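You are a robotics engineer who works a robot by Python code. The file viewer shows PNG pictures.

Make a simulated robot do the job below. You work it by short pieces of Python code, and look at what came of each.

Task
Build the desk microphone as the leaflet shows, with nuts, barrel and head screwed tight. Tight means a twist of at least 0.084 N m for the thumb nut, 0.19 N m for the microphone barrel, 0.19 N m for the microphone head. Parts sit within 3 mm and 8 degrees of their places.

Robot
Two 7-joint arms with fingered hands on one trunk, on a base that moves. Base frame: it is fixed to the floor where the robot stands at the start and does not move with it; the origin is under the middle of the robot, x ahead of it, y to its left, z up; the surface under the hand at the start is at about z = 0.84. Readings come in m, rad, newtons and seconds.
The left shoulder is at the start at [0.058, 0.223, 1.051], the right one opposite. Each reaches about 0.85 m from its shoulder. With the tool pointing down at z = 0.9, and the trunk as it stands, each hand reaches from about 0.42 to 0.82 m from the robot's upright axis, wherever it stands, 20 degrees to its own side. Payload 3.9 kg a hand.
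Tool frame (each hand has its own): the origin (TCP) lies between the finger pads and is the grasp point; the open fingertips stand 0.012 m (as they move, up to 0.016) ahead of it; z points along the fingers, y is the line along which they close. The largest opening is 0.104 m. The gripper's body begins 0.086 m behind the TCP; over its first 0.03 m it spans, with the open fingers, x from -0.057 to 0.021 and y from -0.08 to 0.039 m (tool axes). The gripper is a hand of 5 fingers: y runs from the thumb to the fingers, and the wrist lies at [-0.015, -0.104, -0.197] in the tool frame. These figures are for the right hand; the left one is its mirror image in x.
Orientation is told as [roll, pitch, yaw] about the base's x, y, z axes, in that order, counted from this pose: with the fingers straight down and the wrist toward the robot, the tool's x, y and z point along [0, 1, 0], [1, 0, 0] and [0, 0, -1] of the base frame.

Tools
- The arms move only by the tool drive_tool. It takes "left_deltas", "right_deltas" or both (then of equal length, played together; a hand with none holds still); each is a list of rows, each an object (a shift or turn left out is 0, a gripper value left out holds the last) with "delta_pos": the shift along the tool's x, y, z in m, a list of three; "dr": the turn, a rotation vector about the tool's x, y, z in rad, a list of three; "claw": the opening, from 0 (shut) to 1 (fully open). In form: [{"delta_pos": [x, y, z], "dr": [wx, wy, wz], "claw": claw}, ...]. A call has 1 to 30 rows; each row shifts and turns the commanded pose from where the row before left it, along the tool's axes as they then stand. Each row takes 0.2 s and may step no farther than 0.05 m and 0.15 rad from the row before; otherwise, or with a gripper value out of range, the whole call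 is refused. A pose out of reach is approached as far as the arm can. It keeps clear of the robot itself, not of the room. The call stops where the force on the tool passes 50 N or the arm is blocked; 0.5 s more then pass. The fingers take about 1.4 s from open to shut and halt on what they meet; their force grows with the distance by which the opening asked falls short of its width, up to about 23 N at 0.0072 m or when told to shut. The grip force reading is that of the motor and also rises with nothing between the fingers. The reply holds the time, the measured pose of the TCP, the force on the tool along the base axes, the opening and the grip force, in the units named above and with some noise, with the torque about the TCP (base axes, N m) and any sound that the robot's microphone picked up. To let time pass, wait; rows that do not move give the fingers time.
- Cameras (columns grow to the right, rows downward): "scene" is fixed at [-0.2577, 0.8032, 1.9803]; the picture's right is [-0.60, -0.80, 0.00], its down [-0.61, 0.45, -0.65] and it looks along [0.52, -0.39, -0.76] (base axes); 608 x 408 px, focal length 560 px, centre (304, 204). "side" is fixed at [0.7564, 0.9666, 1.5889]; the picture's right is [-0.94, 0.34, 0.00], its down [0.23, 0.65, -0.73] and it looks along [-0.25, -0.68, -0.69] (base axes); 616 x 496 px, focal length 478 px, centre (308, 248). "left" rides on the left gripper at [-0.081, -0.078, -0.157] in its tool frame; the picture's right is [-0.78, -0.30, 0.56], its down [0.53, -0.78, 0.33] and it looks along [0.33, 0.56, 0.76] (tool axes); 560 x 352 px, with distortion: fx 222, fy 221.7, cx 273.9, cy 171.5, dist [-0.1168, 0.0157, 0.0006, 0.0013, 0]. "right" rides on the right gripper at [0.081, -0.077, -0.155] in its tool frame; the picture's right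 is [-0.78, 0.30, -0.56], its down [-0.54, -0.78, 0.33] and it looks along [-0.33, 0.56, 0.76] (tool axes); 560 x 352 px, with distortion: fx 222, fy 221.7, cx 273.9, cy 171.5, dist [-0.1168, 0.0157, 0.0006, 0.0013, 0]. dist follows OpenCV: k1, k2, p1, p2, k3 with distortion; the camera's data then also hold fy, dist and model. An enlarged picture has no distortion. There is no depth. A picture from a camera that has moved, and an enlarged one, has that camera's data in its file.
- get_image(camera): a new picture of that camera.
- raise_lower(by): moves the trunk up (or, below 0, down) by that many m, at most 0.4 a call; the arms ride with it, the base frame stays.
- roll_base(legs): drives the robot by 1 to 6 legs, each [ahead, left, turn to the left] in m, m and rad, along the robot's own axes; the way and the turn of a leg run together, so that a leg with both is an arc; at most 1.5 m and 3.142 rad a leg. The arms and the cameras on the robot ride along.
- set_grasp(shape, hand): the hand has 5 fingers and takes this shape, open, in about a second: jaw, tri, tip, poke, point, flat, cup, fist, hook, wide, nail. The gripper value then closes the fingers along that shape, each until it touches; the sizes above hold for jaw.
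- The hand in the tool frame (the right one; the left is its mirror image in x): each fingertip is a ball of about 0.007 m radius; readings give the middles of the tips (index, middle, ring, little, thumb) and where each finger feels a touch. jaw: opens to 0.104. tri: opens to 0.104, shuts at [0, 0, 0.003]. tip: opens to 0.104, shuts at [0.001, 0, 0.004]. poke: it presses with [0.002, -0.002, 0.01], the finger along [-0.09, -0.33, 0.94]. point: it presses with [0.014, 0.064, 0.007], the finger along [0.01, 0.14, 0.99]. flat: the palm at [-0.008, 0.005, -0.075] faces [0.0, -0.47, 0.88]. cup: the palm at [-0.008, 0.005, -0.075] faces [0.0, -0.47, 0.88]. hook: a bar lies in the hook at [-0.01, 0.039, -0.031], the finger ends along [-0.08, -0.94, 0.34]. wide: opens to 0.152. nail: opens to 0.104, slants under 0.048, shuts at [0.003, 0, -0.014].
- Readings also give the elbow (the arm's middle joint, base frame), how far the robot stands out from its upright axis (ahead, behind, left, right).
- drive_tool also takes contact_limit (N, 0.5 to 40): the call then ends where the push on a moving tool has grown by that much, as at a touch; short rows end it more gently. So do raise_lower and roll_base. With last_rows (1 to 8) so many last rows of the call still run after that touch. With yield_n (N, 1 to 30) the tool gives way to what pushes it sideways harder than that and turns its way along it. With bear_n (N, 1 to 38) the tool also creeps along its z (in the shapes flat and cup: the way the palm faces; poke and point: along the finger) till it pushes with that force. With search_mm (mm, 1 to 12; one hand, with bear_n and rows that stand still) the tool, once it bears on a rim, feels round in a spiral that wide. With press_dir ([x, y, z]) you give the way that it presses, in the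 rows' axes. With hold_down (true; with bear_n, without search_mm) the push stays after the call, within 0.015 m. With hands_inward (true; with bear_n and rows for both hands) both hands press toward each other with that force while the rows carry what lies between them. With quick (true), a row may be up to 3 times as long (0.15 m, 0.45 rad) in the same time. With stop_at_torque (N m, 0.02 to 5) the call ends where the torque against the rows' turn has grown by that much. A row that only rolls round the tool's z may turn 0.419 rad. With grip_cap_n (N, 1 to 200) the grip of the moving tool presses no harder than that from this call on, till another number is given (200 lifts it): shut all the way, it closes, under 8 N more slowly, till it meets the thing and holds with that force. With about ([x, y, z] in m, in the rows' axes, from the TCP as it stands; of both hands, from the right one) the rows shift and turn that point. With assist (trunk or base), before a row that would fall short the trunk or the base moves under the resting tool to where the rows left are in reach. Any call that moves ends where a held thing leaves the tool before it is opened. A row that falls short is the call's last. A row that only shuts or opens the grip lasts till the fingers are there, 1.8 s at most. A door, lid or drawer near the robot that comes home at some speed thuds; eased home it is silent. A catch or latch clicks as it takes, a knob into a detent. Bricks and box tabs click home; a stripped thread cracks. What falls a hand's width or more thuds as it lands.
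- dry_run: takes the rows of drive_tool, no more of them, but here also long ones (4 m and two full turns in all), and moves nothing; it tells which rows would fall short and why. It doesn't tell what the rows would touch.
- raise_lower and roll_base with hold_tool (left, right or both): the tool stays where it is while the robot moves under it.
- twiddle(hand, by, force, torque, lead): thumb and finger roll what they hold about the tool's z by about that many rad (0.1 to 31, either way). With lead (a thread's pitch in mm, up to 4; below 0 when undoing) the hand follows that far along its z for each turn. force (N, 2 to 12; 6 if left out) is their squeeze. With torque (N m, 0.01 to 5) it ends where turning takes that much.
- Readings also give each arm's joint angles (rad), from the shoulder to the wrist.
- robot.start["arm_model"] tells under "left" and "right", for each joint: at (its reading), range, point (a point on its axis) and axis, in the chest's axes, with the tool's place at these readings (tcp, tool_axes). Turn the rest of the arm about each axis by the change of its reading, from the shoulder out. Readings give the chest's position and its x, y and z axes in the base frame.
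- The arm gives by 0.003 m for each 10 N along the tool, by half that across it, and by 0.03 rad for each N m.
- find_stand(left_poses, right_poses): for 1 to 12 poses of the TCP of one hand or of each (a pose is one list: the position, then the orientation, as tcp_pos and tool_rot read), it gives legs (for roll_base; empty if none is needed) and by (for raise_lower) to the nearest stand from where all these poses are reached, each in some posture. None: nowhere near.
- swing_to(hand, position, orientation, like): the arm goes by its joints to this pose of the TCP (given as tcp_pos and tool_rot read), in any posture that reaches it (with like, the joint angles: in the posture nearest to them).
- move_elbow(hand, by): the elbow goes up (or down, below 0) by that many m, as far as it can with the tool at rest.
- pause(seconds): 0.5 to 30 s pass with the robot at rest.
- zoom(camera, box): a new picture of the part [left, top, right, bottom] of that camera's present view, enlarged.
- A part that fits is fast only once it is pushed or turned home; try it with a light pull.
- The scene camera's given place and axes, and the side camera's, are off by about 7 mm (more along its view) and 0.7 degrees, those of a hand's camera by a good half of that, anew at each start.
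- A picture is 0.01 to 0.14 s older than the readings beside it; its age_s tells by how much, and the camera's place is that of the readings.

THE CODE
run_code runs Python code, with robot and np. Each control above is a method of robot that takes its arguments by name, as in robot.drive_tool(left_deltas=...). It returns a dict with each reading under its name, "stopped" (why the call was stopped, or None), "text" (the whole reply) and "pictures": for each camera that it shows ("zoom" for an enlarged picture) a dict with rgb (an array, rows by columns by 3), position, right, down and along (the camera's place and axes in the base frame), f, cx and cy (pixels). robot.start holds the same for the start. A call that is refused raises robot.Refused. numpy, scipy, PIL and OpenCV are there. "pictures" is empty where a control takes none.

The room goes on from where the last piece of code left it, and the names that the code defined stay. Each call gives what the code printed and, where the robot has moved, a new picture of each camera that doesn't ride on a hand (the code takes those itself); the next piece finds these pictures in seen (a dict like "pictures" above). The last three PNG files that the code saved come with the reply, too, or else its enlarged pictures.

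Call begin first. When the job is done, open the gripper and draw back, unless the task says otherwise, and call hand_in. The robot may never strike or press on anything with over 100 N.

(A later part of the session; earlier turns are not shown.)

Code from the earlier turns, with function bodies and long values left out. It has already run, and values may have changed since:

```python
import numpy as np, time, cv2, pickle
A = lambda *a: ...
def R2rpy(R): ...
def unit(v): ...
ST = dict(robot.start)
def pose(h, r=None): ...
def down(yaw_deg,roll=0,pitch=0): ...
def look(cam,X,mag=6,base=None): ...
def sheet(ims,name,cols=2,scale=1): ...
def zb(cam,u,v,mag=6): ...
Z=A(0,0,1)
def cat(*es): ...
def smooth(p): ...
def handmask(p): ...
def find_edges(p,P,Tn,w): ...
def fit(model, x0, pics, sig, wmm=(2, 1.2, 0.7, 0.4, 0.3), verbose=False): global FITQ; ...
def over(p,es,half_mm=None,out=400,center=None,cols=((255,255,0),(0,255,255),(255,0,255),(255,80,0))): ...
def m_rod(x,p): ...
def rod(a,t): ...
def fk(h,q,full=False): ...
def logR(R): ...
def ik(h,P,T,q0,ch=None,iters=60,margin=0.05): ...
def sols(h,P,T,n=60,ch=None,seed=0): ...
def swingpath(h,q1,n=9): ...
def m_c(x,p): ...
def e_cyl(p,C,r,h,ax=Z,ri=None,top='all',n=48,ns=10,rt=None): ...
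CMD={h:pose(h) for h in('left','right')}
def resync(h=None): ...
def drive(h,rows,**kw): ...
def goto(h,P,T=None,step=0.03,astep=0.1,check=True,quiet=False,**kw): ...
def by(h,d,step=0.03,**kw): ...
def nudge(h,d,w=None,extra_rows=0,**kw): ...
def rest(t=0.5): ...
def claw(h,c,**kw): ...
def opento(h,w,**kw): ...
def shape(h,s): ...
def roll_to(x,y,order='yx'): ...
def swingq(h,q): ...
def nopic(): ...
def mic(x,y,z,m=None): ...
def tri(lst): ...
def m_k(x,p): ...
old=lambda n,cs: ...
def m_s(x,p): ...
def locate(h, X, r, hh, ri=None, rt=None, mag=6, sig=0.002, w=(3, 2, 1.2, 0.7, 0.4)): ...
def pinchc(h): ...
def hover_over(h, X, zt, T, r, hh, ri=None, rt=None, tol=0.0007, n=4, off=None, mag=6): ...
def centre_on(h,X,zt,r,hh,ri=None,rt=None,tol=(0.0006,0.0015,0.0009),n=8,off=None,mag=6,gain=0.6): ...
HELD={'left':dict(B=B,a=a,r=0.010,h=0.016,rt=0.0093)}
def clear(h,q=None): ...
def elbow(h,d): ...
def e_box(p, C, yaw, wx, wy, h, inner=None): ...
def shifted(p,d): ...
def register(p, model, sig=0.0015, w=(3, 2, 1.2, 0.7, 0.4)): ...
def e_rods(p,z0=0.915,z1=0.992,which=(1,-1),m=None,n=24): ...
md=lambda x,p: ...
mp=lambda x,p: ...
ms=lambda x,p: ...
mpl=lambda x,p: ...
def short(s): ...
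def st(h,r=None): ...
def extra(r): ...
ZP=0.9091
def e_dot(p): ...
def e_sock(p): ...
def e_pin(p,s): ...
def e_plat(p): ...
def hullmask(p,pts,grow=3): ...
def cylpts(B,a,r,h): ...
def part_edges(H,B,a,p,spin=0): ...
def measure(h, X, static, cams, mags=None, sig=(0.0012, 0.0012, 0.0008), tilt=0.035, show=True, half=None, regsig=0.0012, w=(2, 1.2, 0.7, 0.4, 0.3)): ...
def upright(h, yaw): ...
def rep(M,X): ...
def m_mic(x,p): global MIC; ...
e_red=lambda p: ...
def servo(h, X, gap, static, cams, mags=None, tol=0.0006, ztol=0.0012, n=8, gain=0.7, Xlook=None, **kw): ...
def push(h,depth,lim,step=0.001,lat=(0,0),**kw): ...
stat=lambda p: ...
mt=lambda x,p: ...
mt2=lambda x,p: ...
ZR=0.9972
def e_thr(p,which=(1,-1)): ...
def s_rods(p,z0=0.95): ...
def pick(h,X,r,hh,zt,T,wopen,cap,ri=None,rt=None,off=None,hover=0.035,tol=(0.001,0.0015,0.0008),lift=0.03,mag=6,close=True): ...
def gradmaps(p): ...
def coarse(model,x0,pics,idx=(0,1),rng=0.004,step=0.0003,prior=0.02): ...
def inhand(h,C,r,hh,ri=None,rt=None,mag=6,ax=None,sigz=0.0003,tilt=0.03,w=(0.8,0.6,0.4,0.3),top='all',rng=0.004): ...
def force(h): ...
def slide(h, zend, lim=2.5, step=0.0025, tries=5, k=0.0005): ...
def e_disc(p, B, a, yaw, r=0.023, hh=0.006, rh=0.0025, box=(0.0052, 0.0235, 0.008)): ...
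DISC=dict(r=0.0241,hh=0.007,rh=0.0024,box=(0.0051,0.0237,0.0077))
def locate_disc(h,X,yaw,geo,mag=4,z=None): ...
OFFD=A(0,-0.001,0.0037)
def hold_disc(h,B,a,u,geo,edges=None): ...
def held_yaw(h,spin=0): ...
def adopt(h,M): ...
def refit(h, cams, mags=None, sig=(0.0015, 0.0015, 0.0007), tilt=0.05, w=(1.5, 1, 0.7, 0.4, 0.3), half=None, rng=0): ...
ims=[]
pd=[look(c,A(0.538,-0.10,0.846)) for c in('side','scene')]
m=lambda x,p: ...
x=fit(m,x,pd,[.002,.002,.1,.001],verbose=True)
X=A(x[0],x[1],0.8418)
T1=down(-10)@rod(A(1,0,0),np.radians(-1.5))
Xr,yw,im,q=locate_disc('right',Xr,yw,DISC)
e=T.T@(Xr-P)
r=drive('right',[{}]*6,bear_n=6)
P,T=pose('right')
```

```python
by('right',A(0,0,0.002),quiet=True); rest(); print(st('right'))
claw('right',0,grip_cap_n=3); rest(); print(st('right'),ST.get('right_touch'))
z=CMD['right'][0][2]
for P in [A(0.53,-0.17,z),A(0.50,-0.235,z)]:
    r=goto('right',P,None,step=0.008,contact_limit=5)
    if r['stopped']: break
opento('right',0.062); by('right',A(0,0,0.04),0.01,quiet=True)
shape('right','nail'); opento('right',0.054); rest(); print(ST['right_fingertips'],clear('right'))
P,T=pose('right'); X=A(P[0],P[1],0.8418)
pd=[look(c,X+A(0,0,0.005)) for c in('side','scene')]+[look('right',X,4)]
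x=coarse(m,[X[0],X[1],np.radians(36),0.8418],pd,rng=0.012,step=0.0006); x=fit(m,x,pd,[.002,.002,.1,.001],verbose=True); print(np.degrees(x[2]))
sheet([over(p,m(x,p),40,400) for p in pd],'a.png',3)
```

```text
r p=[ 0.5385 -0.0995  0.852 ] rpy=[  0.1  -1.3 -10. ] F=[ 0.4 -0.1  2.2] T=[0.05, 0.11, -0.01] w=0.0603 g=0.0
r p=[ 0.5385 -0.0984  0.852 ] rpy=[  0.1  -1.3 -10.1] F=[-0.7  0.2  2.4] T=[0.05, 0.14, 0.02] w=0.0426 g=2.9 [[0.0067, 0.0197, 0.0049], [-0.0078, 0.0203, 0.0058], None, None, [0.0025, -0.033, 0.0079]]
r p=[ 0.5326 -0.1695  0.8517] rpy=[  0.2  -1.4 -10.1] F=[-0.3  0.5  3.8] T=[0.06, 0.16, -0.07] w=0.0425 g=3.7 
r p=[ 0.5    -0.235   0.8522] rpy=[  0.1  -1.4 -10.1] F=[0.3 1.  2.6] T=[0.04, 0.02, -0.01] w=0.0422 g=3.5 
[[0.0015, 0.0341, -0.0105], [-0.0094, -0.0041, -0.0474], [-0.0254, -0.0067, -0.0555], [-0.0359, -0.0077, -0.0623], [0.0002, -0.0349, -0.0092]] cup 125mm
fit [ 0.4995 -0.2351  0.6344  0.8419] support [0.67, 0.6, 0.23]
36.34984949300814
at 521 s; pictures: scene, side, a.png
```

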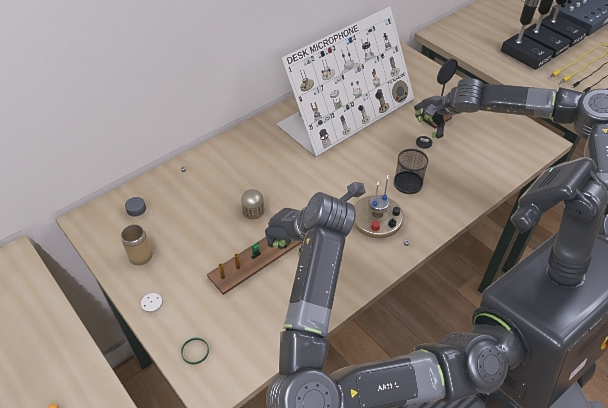

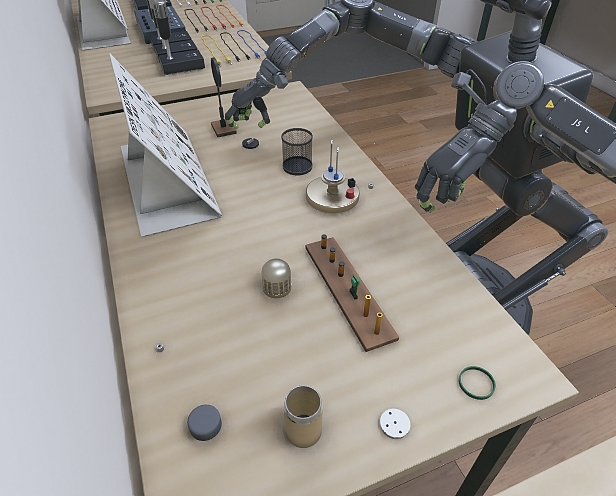

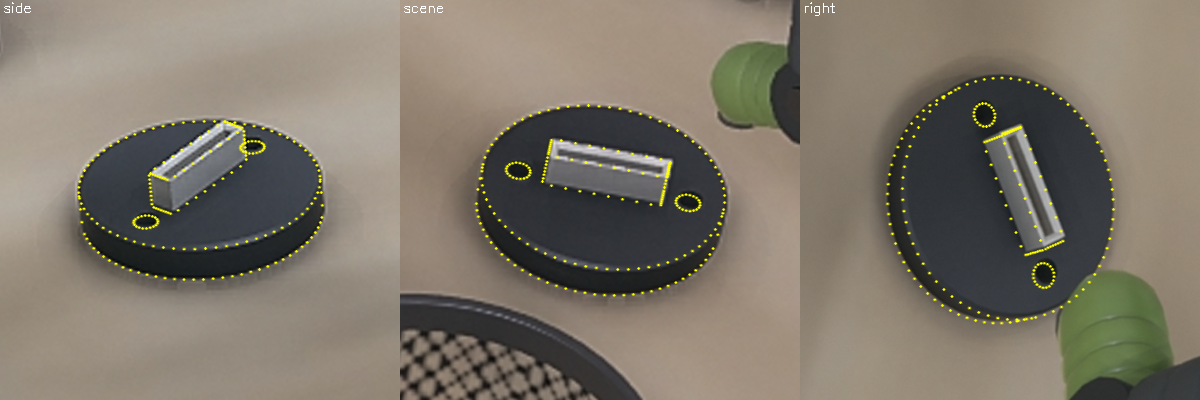

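```python
T1=down(-10); X=A(x[0],x[1],0.8418); yw=x[2]; OFFN=A(0.0012,-0.0003,0)
goto('right',A(X[0],X[1],0.852)-T1@OFFN,T1,step=0.01,contact_limit=3,quiet=True)
for k in range(4):
    rest(); Xr,yw,im,q=locate_disc('right',X,yw,DISC); P,T=pose('right'); e=T.T@(Xr-P)-OFFN; print(e*1000,q)
    if abs(e[0])<0.0008 and abs(e[1])<0.0012: break
    nudge('right',T@A(e[0],e[1],0)*0.7)
push('right',0.016,2.5,step=0.001); print(ST.get('right_touch'))
opento('right',0.0495)
r=drive('right',[{}]*6,bear_n=3); print(st('right'),extra(r),ST.get('right_touch'),ST['right_fingertips'])
Xr,yw,im2,q=locate_disc('right',Xr,yw,DISC); P,T=pose('right'); print(T.T@(Xr-P))
sheet([im2,over(look('side',P),[P],45,400),over(look('scene',P),[P],45,400)],'a.png',3)
```

```text
[ 0.9086  2.1702 10.2057] 0.44
[ 0.2375 -1.446   9.4948] 0.62
[-0.175 -0.697  8.197] 0.65
r p=[ 0.4991 -0.2359  0.8395] rpy=[ 0.  -0.2 -9.7] F=[0.1 0.1 0.1] T=[0.05, 0.02, 0.01] w=0.0536 g=0.1 | stopped in row 14 (right hand): touch 
None
r p=[ 0.4991 -0.236   0.8395] rpy=[ 0.  -0.2 -9.7] F=[-0.5  0.4  1.1] T=[0.01, -0.01, 0.0] w=0.0502 g=0.0 STOP=stopped in row 1 (right hand): the held thing left the tool  None [[0.0006, 0.0321, -0.0122], [-0.0084, -0.0049, -0.0487], [-0.0253, -0.0063, -0.0548], [-0.0361, -0.0082, -0.0618], [0.0007, -0.0327, -0.013]]
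[ 0.0001  0.0007 -0.0023]
at 531 s; pictures: scene, side, a.png
```

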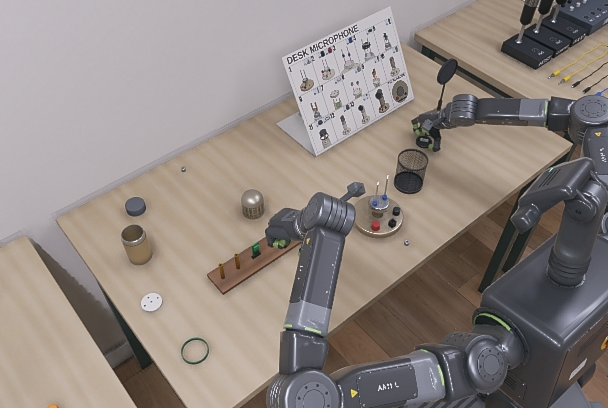

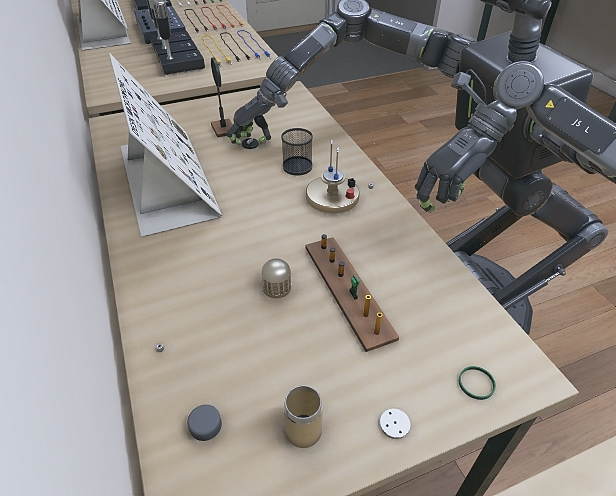

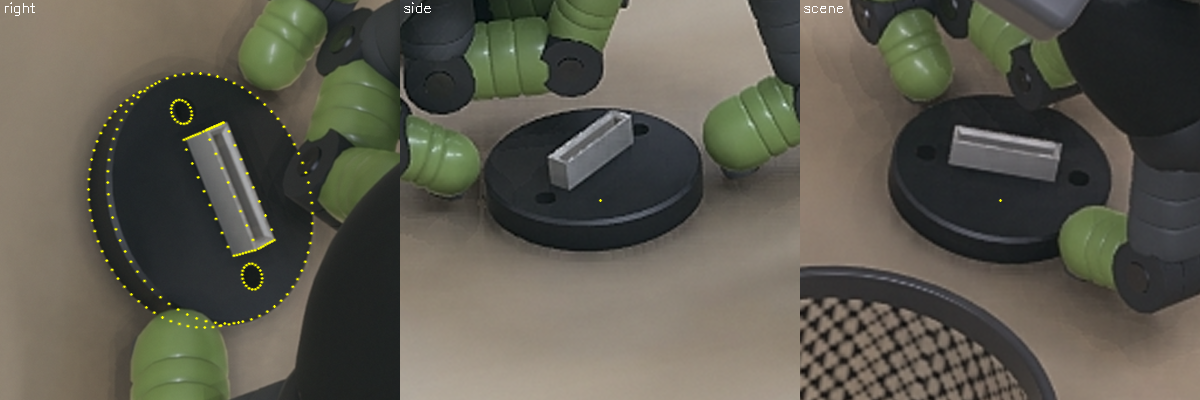

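```python
r=drive('right',[{}]*8,bear_n=4); print(st('right'),extra(r),ST.get('right_touch'))
r=drive('right',[{'claw':0.0},{},{}],bear_n=4,grip_cap_n=6); print(st('right'),extra(r),ST.get('right_touch'),ST['right_fingertips'][0],ST['right_fingertips'][4])
P,T=pose('right'); ims=[over(look('side',P),[P],45,400)]
by('right',A(0,0,0.008),0.003)
for k in range(3):
    rest(1.5); P,T=pose('right'); print(st('right'),ST.get('right_touch'))
    ims.append(over(look('side',P),[P],45,400))
ims+=[over(look('scene',P),[P],45,400),over(look('right',P,3.5),[P],45,400)]
sheet(ims,'a.png',3)
```

```text
r p=[ 0.5007 -0.2366  0.8346] rpy=[ 0.2 -0.4 -9.5] F=[-0.1 -0.2  2.6] T=[0.0, 0.01, -0.01] w=0.0493 g=0.0  [[0.0036, 0.0284, -0.0049], None, None, None, [-0.0023, -0.0282, -0.0057]]
r p=[ 0.4987 -0.2367  0.8337] rpy=[ 0.1 -0.3 -9.6] F=[0.2 0.1 2.6] T=[-0.03, -0.06, 0.02] w=0.0434 g=5.8  [[0.0014, 0.0248, -0.0127], None, None, None, [-0.0006, -0.0242, -0.0141]] [0.0012, 0.0291, -0.0141] [0.0004, -0.0303, -0.0153]
r p=[ 0.5002 -0.2361  0.8385] rpy=[ 0.2 -0.3 -9.6] F=[ 0.  -0.3  0.1] T=[0.02, -0.02, 0.01] w=0.0433 g=5.7 
r p=[ 0.5002 -0.2363  0.8385] rpy=[ 0.1 -0.3 -9.6] F=[-0.  -0.  -0.4] T=[0.04, 0.0, 0.03] w=0.0433 g=6.0 [[0.0018, 0.0245, -0.0143], None, None, None, [0.001, -0.0242, -0.014]]
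r p=[ 0.5002 -0.2363  0.8385] rpy=[ 0.1 -0.3 -9.6] F=[ 0.3 -0.   0.1] T=[0.01, 0.0, -0.05] w=0.0433 g=6.0 [[0.0011, 0.025, -0.0138], None, None, None, [0.001, -0.024, -0.0141]]
r p=[ 0.5002 -0.2363  0.8385] rpy=[ 0.1 -0.3 -9.6] F=[-0.  -0.1 -0. ] T=[0.01, 0.0, 0.0] w=0.0433 g=6.7 [[0.0019, 0.0255, -0.0138], None, None, None, [0.0011, -0.0242, -0.0137]]
at 540 s; pictures: scene, side, a.png
```

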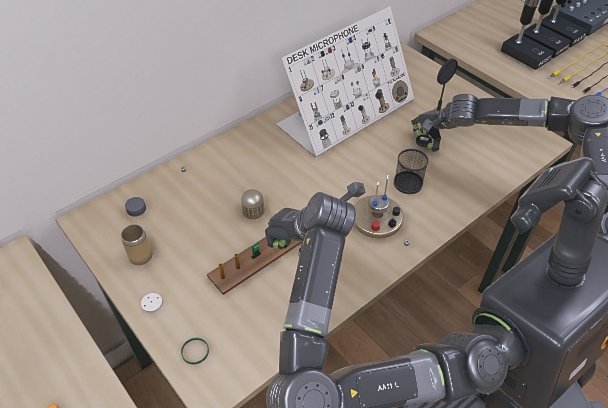

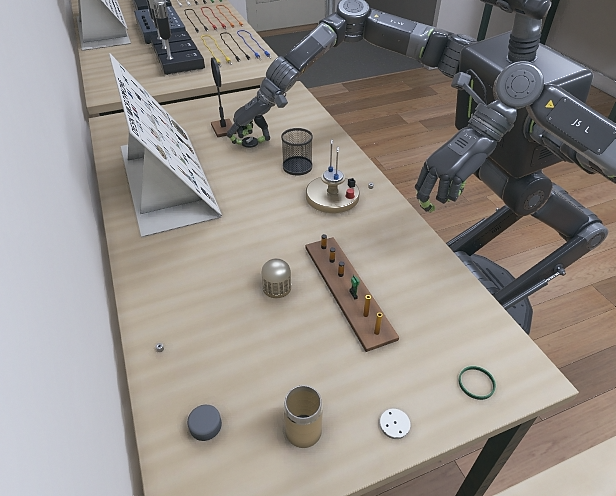

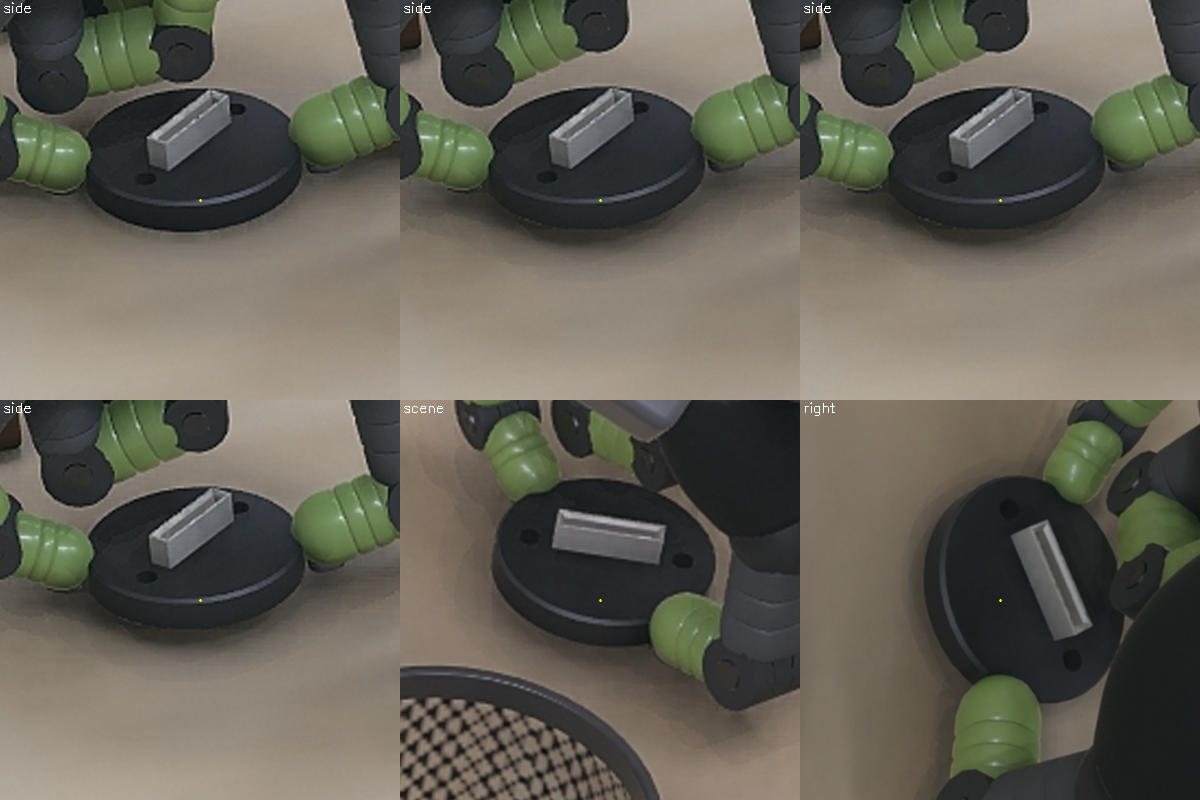

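```python
P,T=pose('right')
hold_disc('right',A(0.0005,0.0005,-0.0078),T.T@Z,T.T@A(np.cos(yw),np.sin(yw),0),DISC)
ims=refit('right',['right','side','scene'],{'right':4},rng=0.003)
by('right',A(0,0,0.03),0.008,quiet=True); goto('right',A(0.47,-0.22,1.03),None,step=0.025,quiet=True); rest()
ims+=refit('right',['right','side','scene'],{'right':4},rng=0.002); print(st('right'),np.degrees(held_yaw('right')))
sheet(ims,'a.png',3)
```

```text
refit: B [ 1.04 -0.28 -9.03] tilt in tool [-0.8  1.3] in room [ 0.8 -1.1] spin -0.7 shift [ 0.7  0.3 -0.3] q [0.56, 0.65, 0.76]
 refit: B [ 0.78 -0.34 -8.83] tilt in tool [-0.5  0.8] in room [ 0.4 -0.6] spin 1.1 shift [ 0.8 -0.9  0.1] q [0.62, 0.59, 0.72]
r p=[ 0.4723 -0.2186  1.0292] rpy=[ 0.1 -0.3 -9.6] F=[ 0.   0.3 -0.4] T=[0.01, 0.0, 0.04] w=0.0432 g=6.0 40.25865391382038
at 544 s; pictures: scene, side, a.png
```

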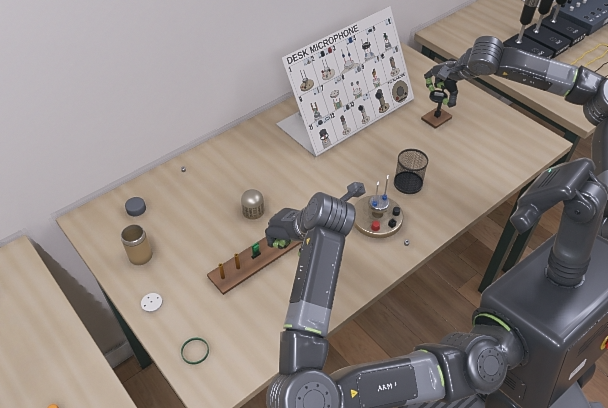

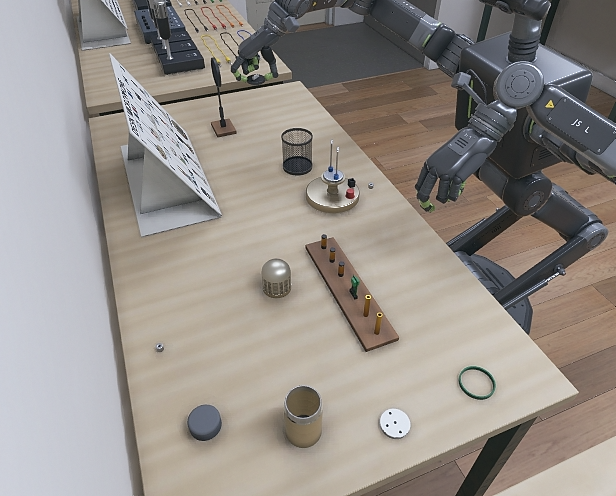

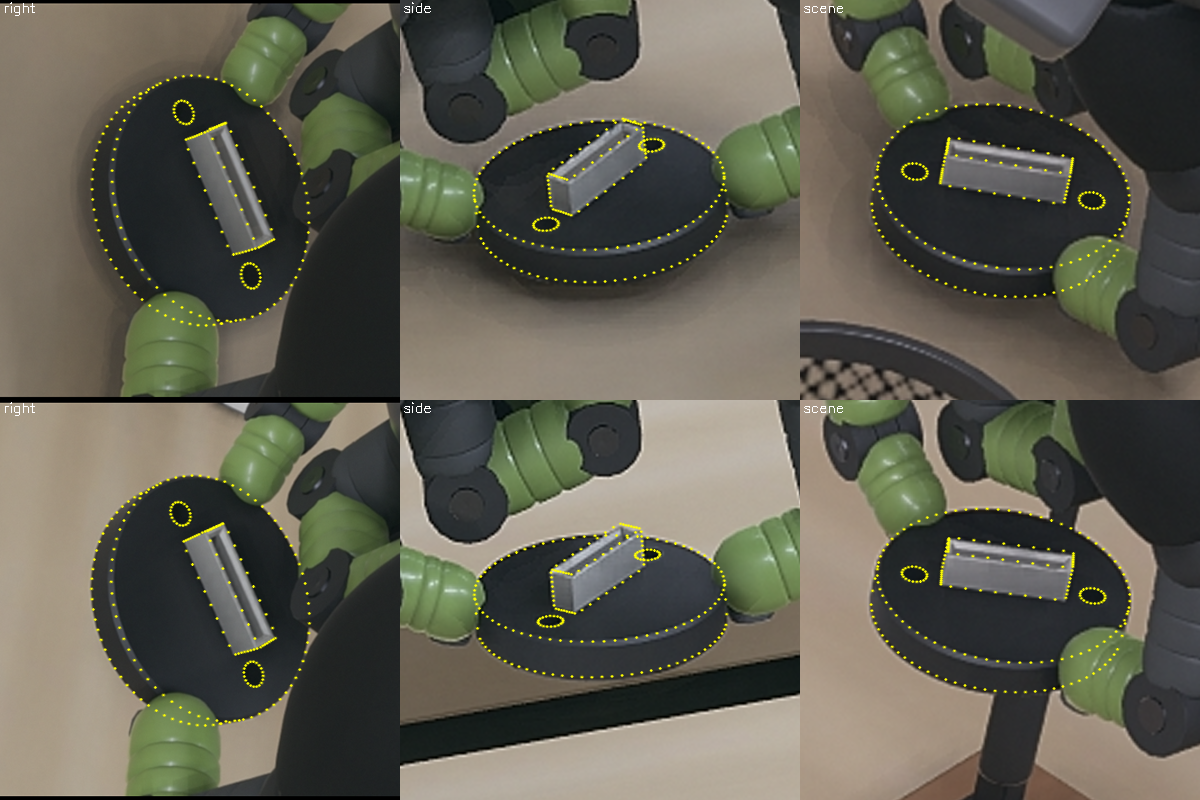

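```python
lib = r'''
def e_spacers(p): return cat(*[e_cyl(p,mic(0,0.017*s,ZP),0.006,0.010,n=24,ns=4,top='far') for s in(1,-1)])
def aligned(h,yaw_target):
    # tool orientation that makes the held part upright with its u along yaw_target
    H=HELD[h]; a=unit(H['a']); u=unit(H['u']-a*(H['u']@a)); L=np.c_[u,np.cross(a,u),a]
    uw=A(np.cos(yaw_target),np.sin(yaw_target),0); return np.c_[uw,np.cross(Z,uw),Z]@L.T
def servo2(h,X,gap,yaw_t,static,cams,mags=None,tol=0.0006,atol=0.8,ztol=0.0012,n=8,gain=0.7,Xlook=None,**kw):
    log=[]
    for k in range(n):
        rest(); M=measure(h,X if Xlook is None else Xlook,static,cams,mags,**kw); e=X+A(0,0,gap)-M['B']
        dy=(yaw_t-held_yaw(h,M['spin'])+np.pi)%(2*np.pi)-np.pi; M['dyaw']=dy; log.append((-e*1000).round(1).tolist()+[round(-np.degrees(dy),1)])
        if (np.linalg.norm(e[:2])<tol and abs(e[2])<ztol and abs(np.degrees(dy))<atol) or k==n-1: break
        if np.linalg.norm(e[:2])>0.006 or abs(dy)>0.12: print('too far'); break
        d=e*gain if np.linalg.norm(e)<0.003 else e*0.95
        nudge(h,d,A(0,0,dy*0.8) if abs(np.degrees(dy))>0.4 else None)
    print(' servo',log); rep(M,X); return M
'''
open('lib10.py','a').write(lib); exec(lib)
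MIC=A(0.3678,0.0753,0.040)
TIPC=mic(0,0,ZR); YT=MIC[2]+np.pi/2
Tw=aligned('right',YT); print(np.degrees(R2rpy(Tw))); B=HELD['right']['B']
goto('right',A(0.40,-0.02,1.04),Tw,quiet=True)
goto('right',TIPC+A(0,0,0.025)-Tw@B,Tw,step=0.02,quiet=True)
goto('right',TIPC+A(0,0,0.008)-Tw@B,Tw,step=0.006); rest(); print(clear('right'))
stat=lambda p: cat(e_rods(p,0.925,0.98),e_spacers(p))
M=measure('right',TIPC+A(0,0,-0.025),stat,['right','scene','side','left'],{'right':2.6,'left':4},half=60,w=(1.5,1,0.7,0.4,0.3)); rep(M,TIPC); print(np.degrees(held_yaw('right',M['spin'])-YT))
sheet(M['ims'],'a.png',2,1.3)
```

```text
[-0.4961 -0.7787 42.4133]
r p=[0.3681 0.0745 0.9959] rpy=[-0.6 -0.6 42.4] F=[-0.3  0.3  1. ] T=[-0.03, 0.04, -0.03] w=0.0432 g=6.0 
mic 155mm
 off mm [0.68 0.54 7.11] tilt [ 1.5 -0.9] q [0.66, 0.7, 0.47] regq [0.58, 0.61, 0.75] reg [[-0.4, 1.4, 0.1], [-0.2, 0.1, 0.1], [-0.1, -0.0, 0.0]]
-2.818935666820263
at 551 s; pictures: scene, side, a.png
```

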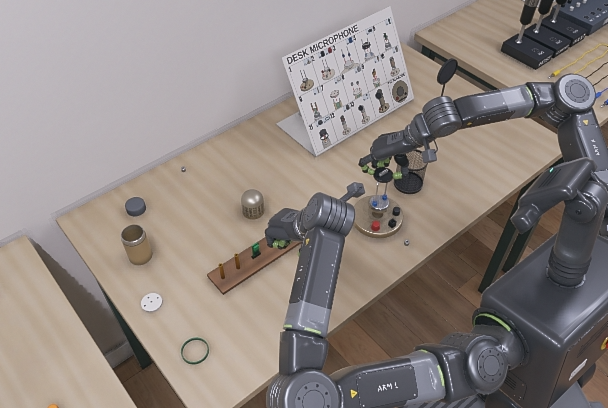

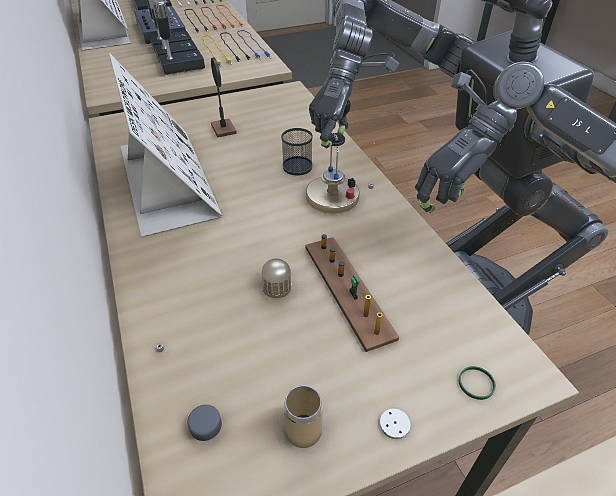

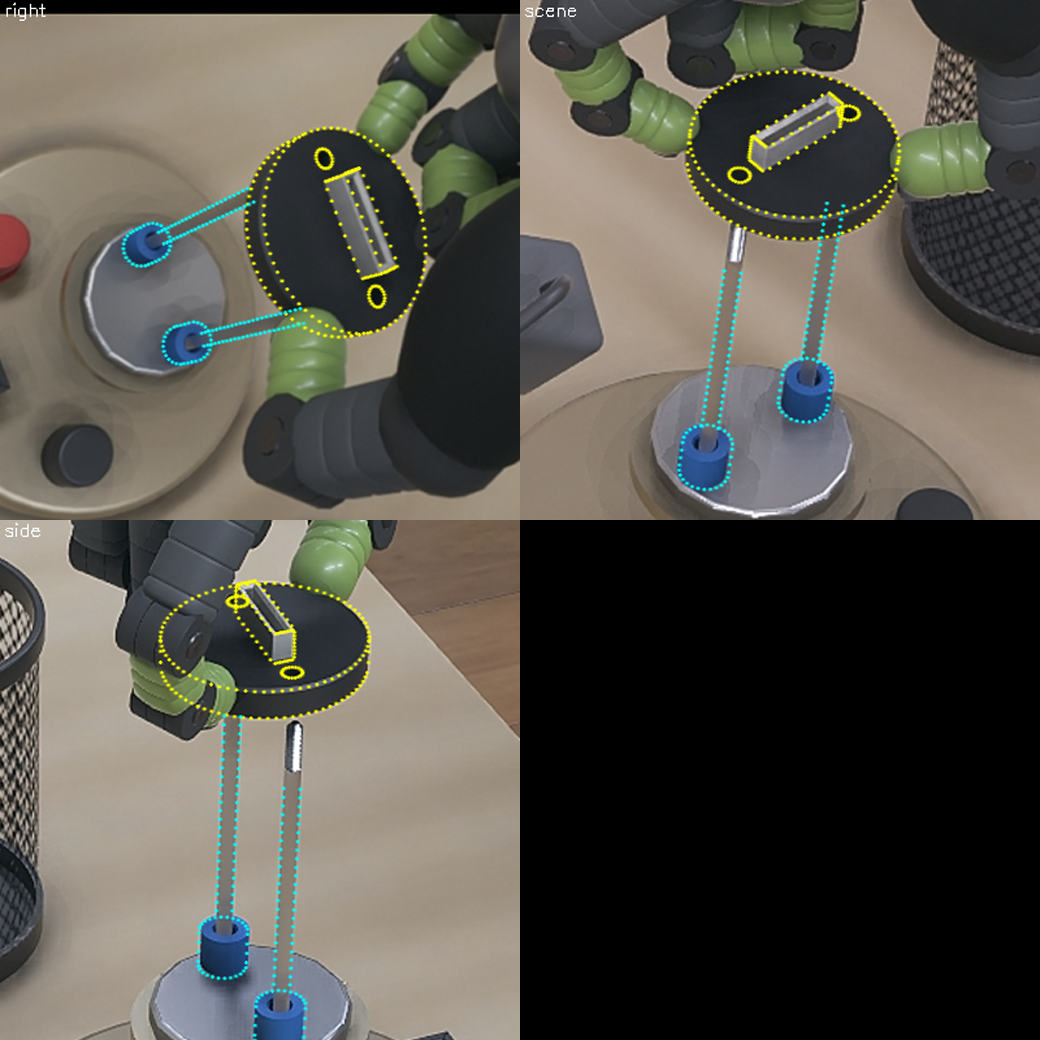

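```python
adopt('right',M)
M=servo2('right',TIPC,0.002,YT,stat,['scene','side'],Xlook=TIPC+A(0,0,-0.025),half=55,w=(2,1.2,0.7,0.4,0.3),sig=(0.0015,0.0015,0.0015),tol=0.0005,n=10)
sheet(M['ims'],'a.png',2); print(st('right'))
```

```text
servo [[1.2, 0.2, 5.2, np.float64(-2.2)], [0.1, 0.3, 0.1, np.float64(-0.0)]]
 off mm [0.08 0.26 2.14] tilt [ 0.9 -1.1] q [0.63, 0.41] regq [0.6, 0.71] reg [[-0.2, 0.1, 0.0], [-0.1, -0.1, 0.0]]
r p=[0.3669 0.0735 0.9913] rpy=[-0.5 -0.6 44.3] F=[ 0.4 -0.2 -0.1] T=[0.01, -0.01, 0.04] w=0.0432 g=6.6
at 553 s; pictures: scene, side, a.png
```

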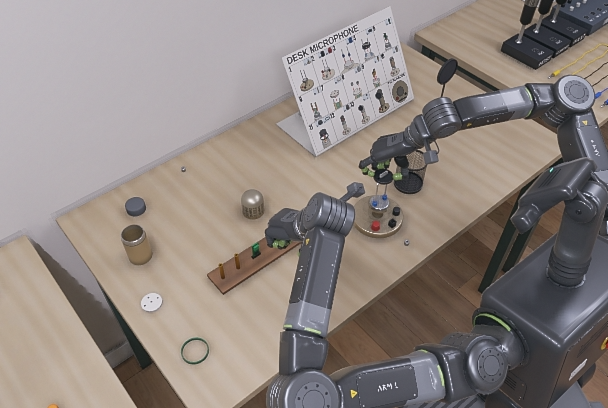

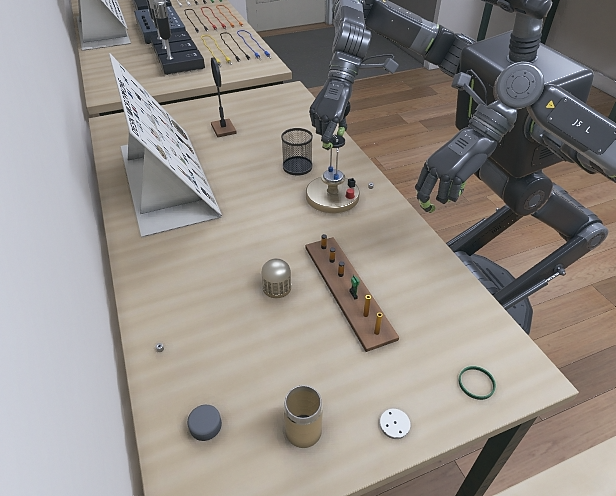

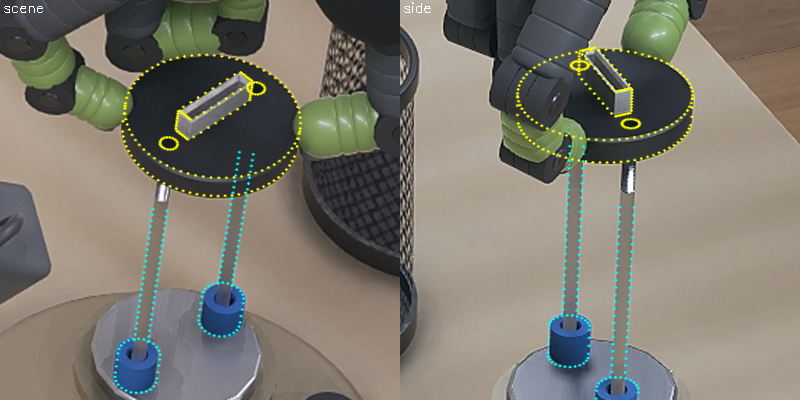

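```python
push('right',0.006,1.5)
M=measure('right',TIPC+A(0,0,-0.025),stat,['scene','side'],half=45,sig=(0.0015,0.0015,0.0015),tilt=0.08); rep(M,TIPC); print(np.degrees(held_yaw('right',M['spin'])-YT))
ims=M['ims']
if np.degrees(np.linalg.norm(M['a'][:2]))<3.5 and (M['B']-TIPC)[2]<-0.0025:
    push('right',0.009,2.0); P,T=pose('right')
    ims+=[over(look(c,TIPC,4),[TIPC],45,400) for c in('scene','right')]
sheet(ims,'a.png',4)
```

```text
r p=[0.3678 0.0749 0.984 ] rpy=[-0.5 -0.6 44.3] F=[-0.6 -0.3  0.2] T=[-0.02, 0.03, -0.01] w=0.0432 g=6.4 | None 
 off mm [ 0.38  0.27 -4.3 ] tilt [ 0.5 -1.5] q [0.6, 0.4] regq [0.55, 0.66] reg [[-0.2, 0.1, 0.0], [-0.1, -0.1, -0.0]]
0.578088147189874
r p=[0.3679 0.0745 0.9757] rpy=[-0.5 -0.6 44.3] F=[-0.6 -0.1 -0.3] T=[-0.02, -0.03, -0.02] w=0.0432 g=5.9 | None
at 558 s; pictures: scene, side, a.png
```

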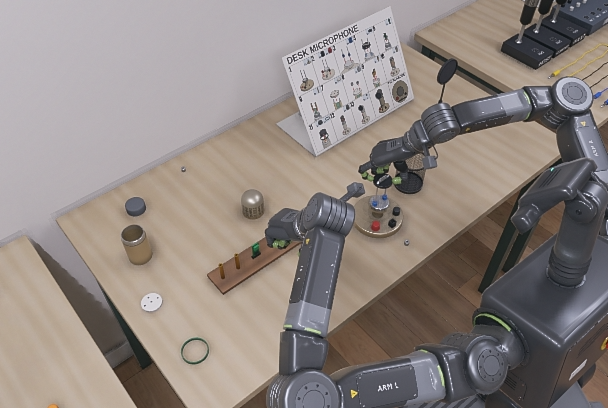

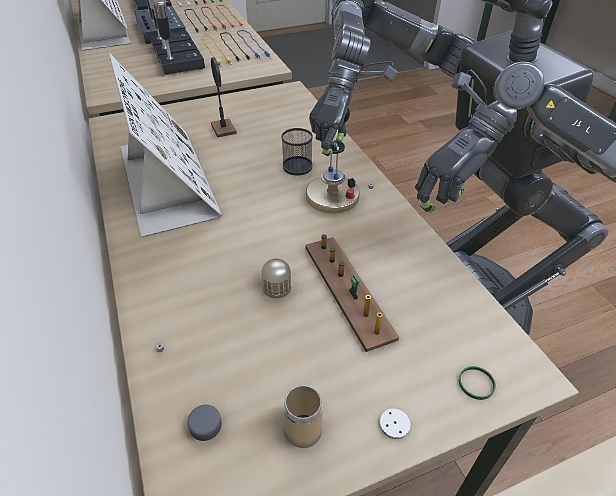

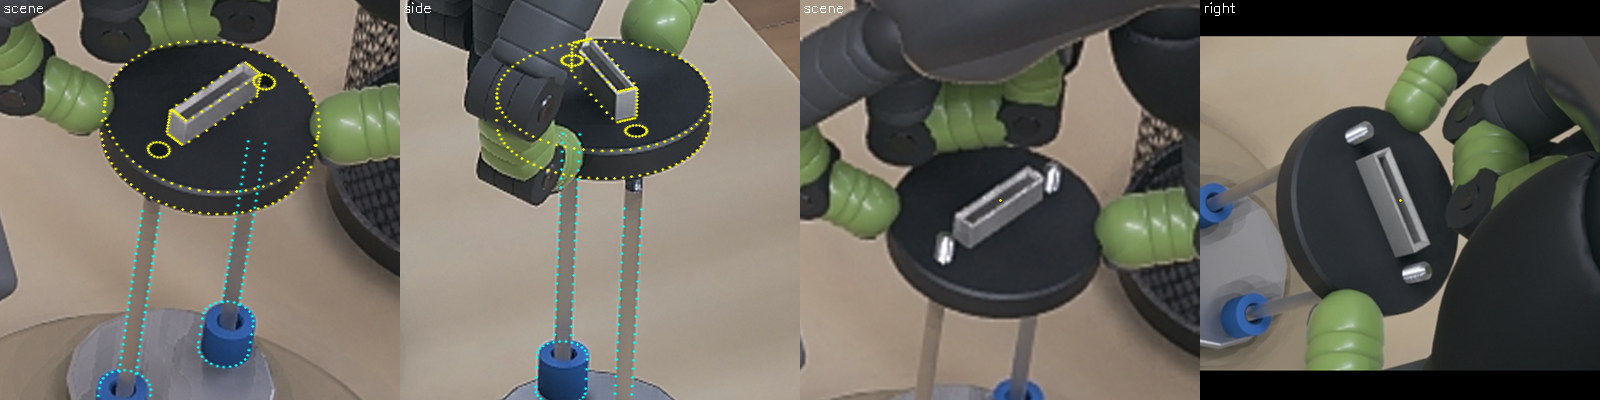

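```python
s=slide('right',0.9577,lim=2.0,step=0.002)
r=opento('right',0.060); print(extra(r)); rest(); print(st('right'),ST.get('right_touch'))
push('right',-0.07,3,step=0.005)
goto('right',A(0.33,-0.08,1.06),down(30),quiet=True); rest()
pics=[look(c,mic(-0.01,0,0.93),5) for c in('side','scene')]
m=lambda x,p: e_disc(p,mic(x[0],x[1],x[3]),unit(A(x[4],x[5],1)),YT+x[2],**DISC)
x=fit(m,[0,0,0,ZP+0.010,0,0],pics,[.001,.001,.05,.002,.05,.05],verbose=True)
print(fit(m_mic,MIC,pics,[.002,.002,.03]))
sheet([over(p,[m(x,p),e_rods(p,0.93),e_sock(p)],60,500,center=mic(-0.01,0,0.93)) for p in pics],'a.png',3)
```

```text
r p=[0.3687 0.0753 0.965 ] rpy=[-0.5 -0.7 44.4] F=[-1.1 -0.5 -0.3] T=[0.02, -0.05, 0.01] w=0.0428 g=5.8 | stopped in row 9 (right hand): touch 
r p=[0.3668 0.0751 0.9579] rpy=[-0.5 -0.6 44.4] F=[0.8 1.6 1. ] T=[-0.08, 0.0, 0.0] w=0.0428 g=6.4 | stopped in row 4 (right hand): touch 

r p=[0.3664 0.075  0.9581] rpy=[-0.5 -0.7 44.4] F=[0.4 0.1 0. ] T=[0.0, -0.01, -0.01] w=0.0599 g=0.0 None
r p=[0.3678 0.0743 1.0286] rpy=[-0.5 -0.7 44.4] F=[-0.  -0.4  0.5] T=[-0.02, -0.02, -0.01] w=0.0599 g=0.2 | None 
fit [0.0002 0.0003 0.0075 0.9198 0.0017 0.0126] support [0.69, 0.69]
[0.3677 0.0753 0.0409]
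at 572 s; pictures: scene, side, a.png
```

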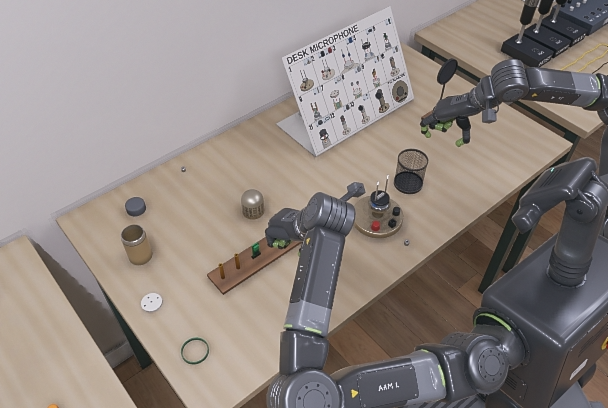

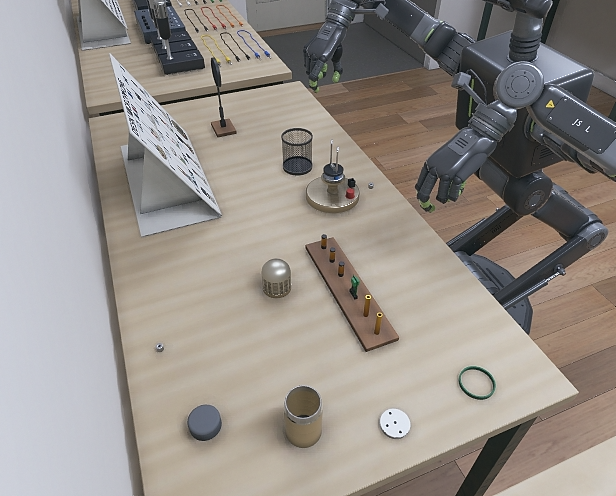

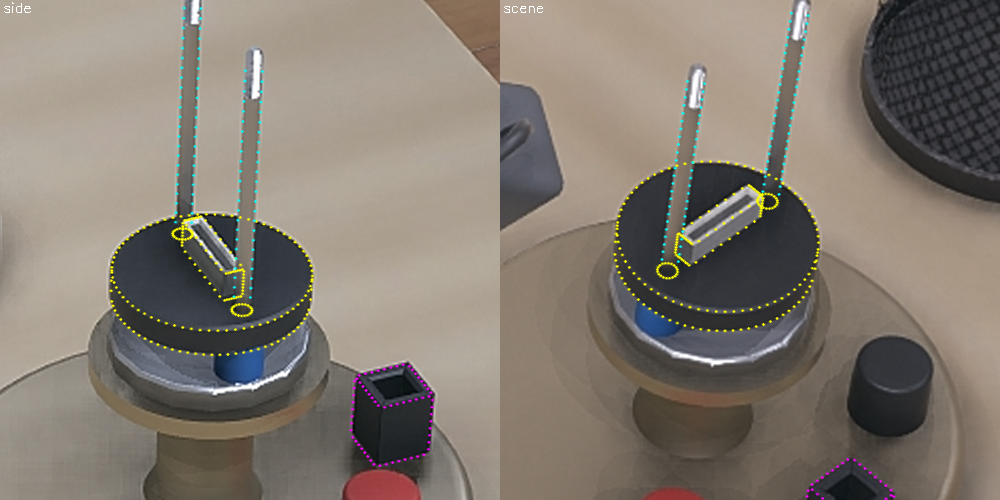

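```python
shape('left','tri'); opento('left',0.03)
goto('left',A(0.40,0.47,0.99),down(0),quiet=True); rest()
C=A(0.452,0.40,0.875)
pb=[look('side',C,6),look('scene',C,6),look('left',C,4),look('right',C,6)]
sheet([over(p,[C],45,600) for p in pb if p],'a.png',2)
a=zb('scene',383,47); b=zb('scene',312,112); sheet([cv2.resize(a['rgb'][30:300,200:420],None,fx=2.5,fy=2.5,interpolation=cv2.INTER_CUBIC),cv2.resize(b['rgb'][40:310,210:430],None,fx=2.5,fy=2.5,interpolation=cv2.INTER_CUBIC)],'b.png')
```

```text
at 577 s; pictures: scene, side, a.png, b.png
```

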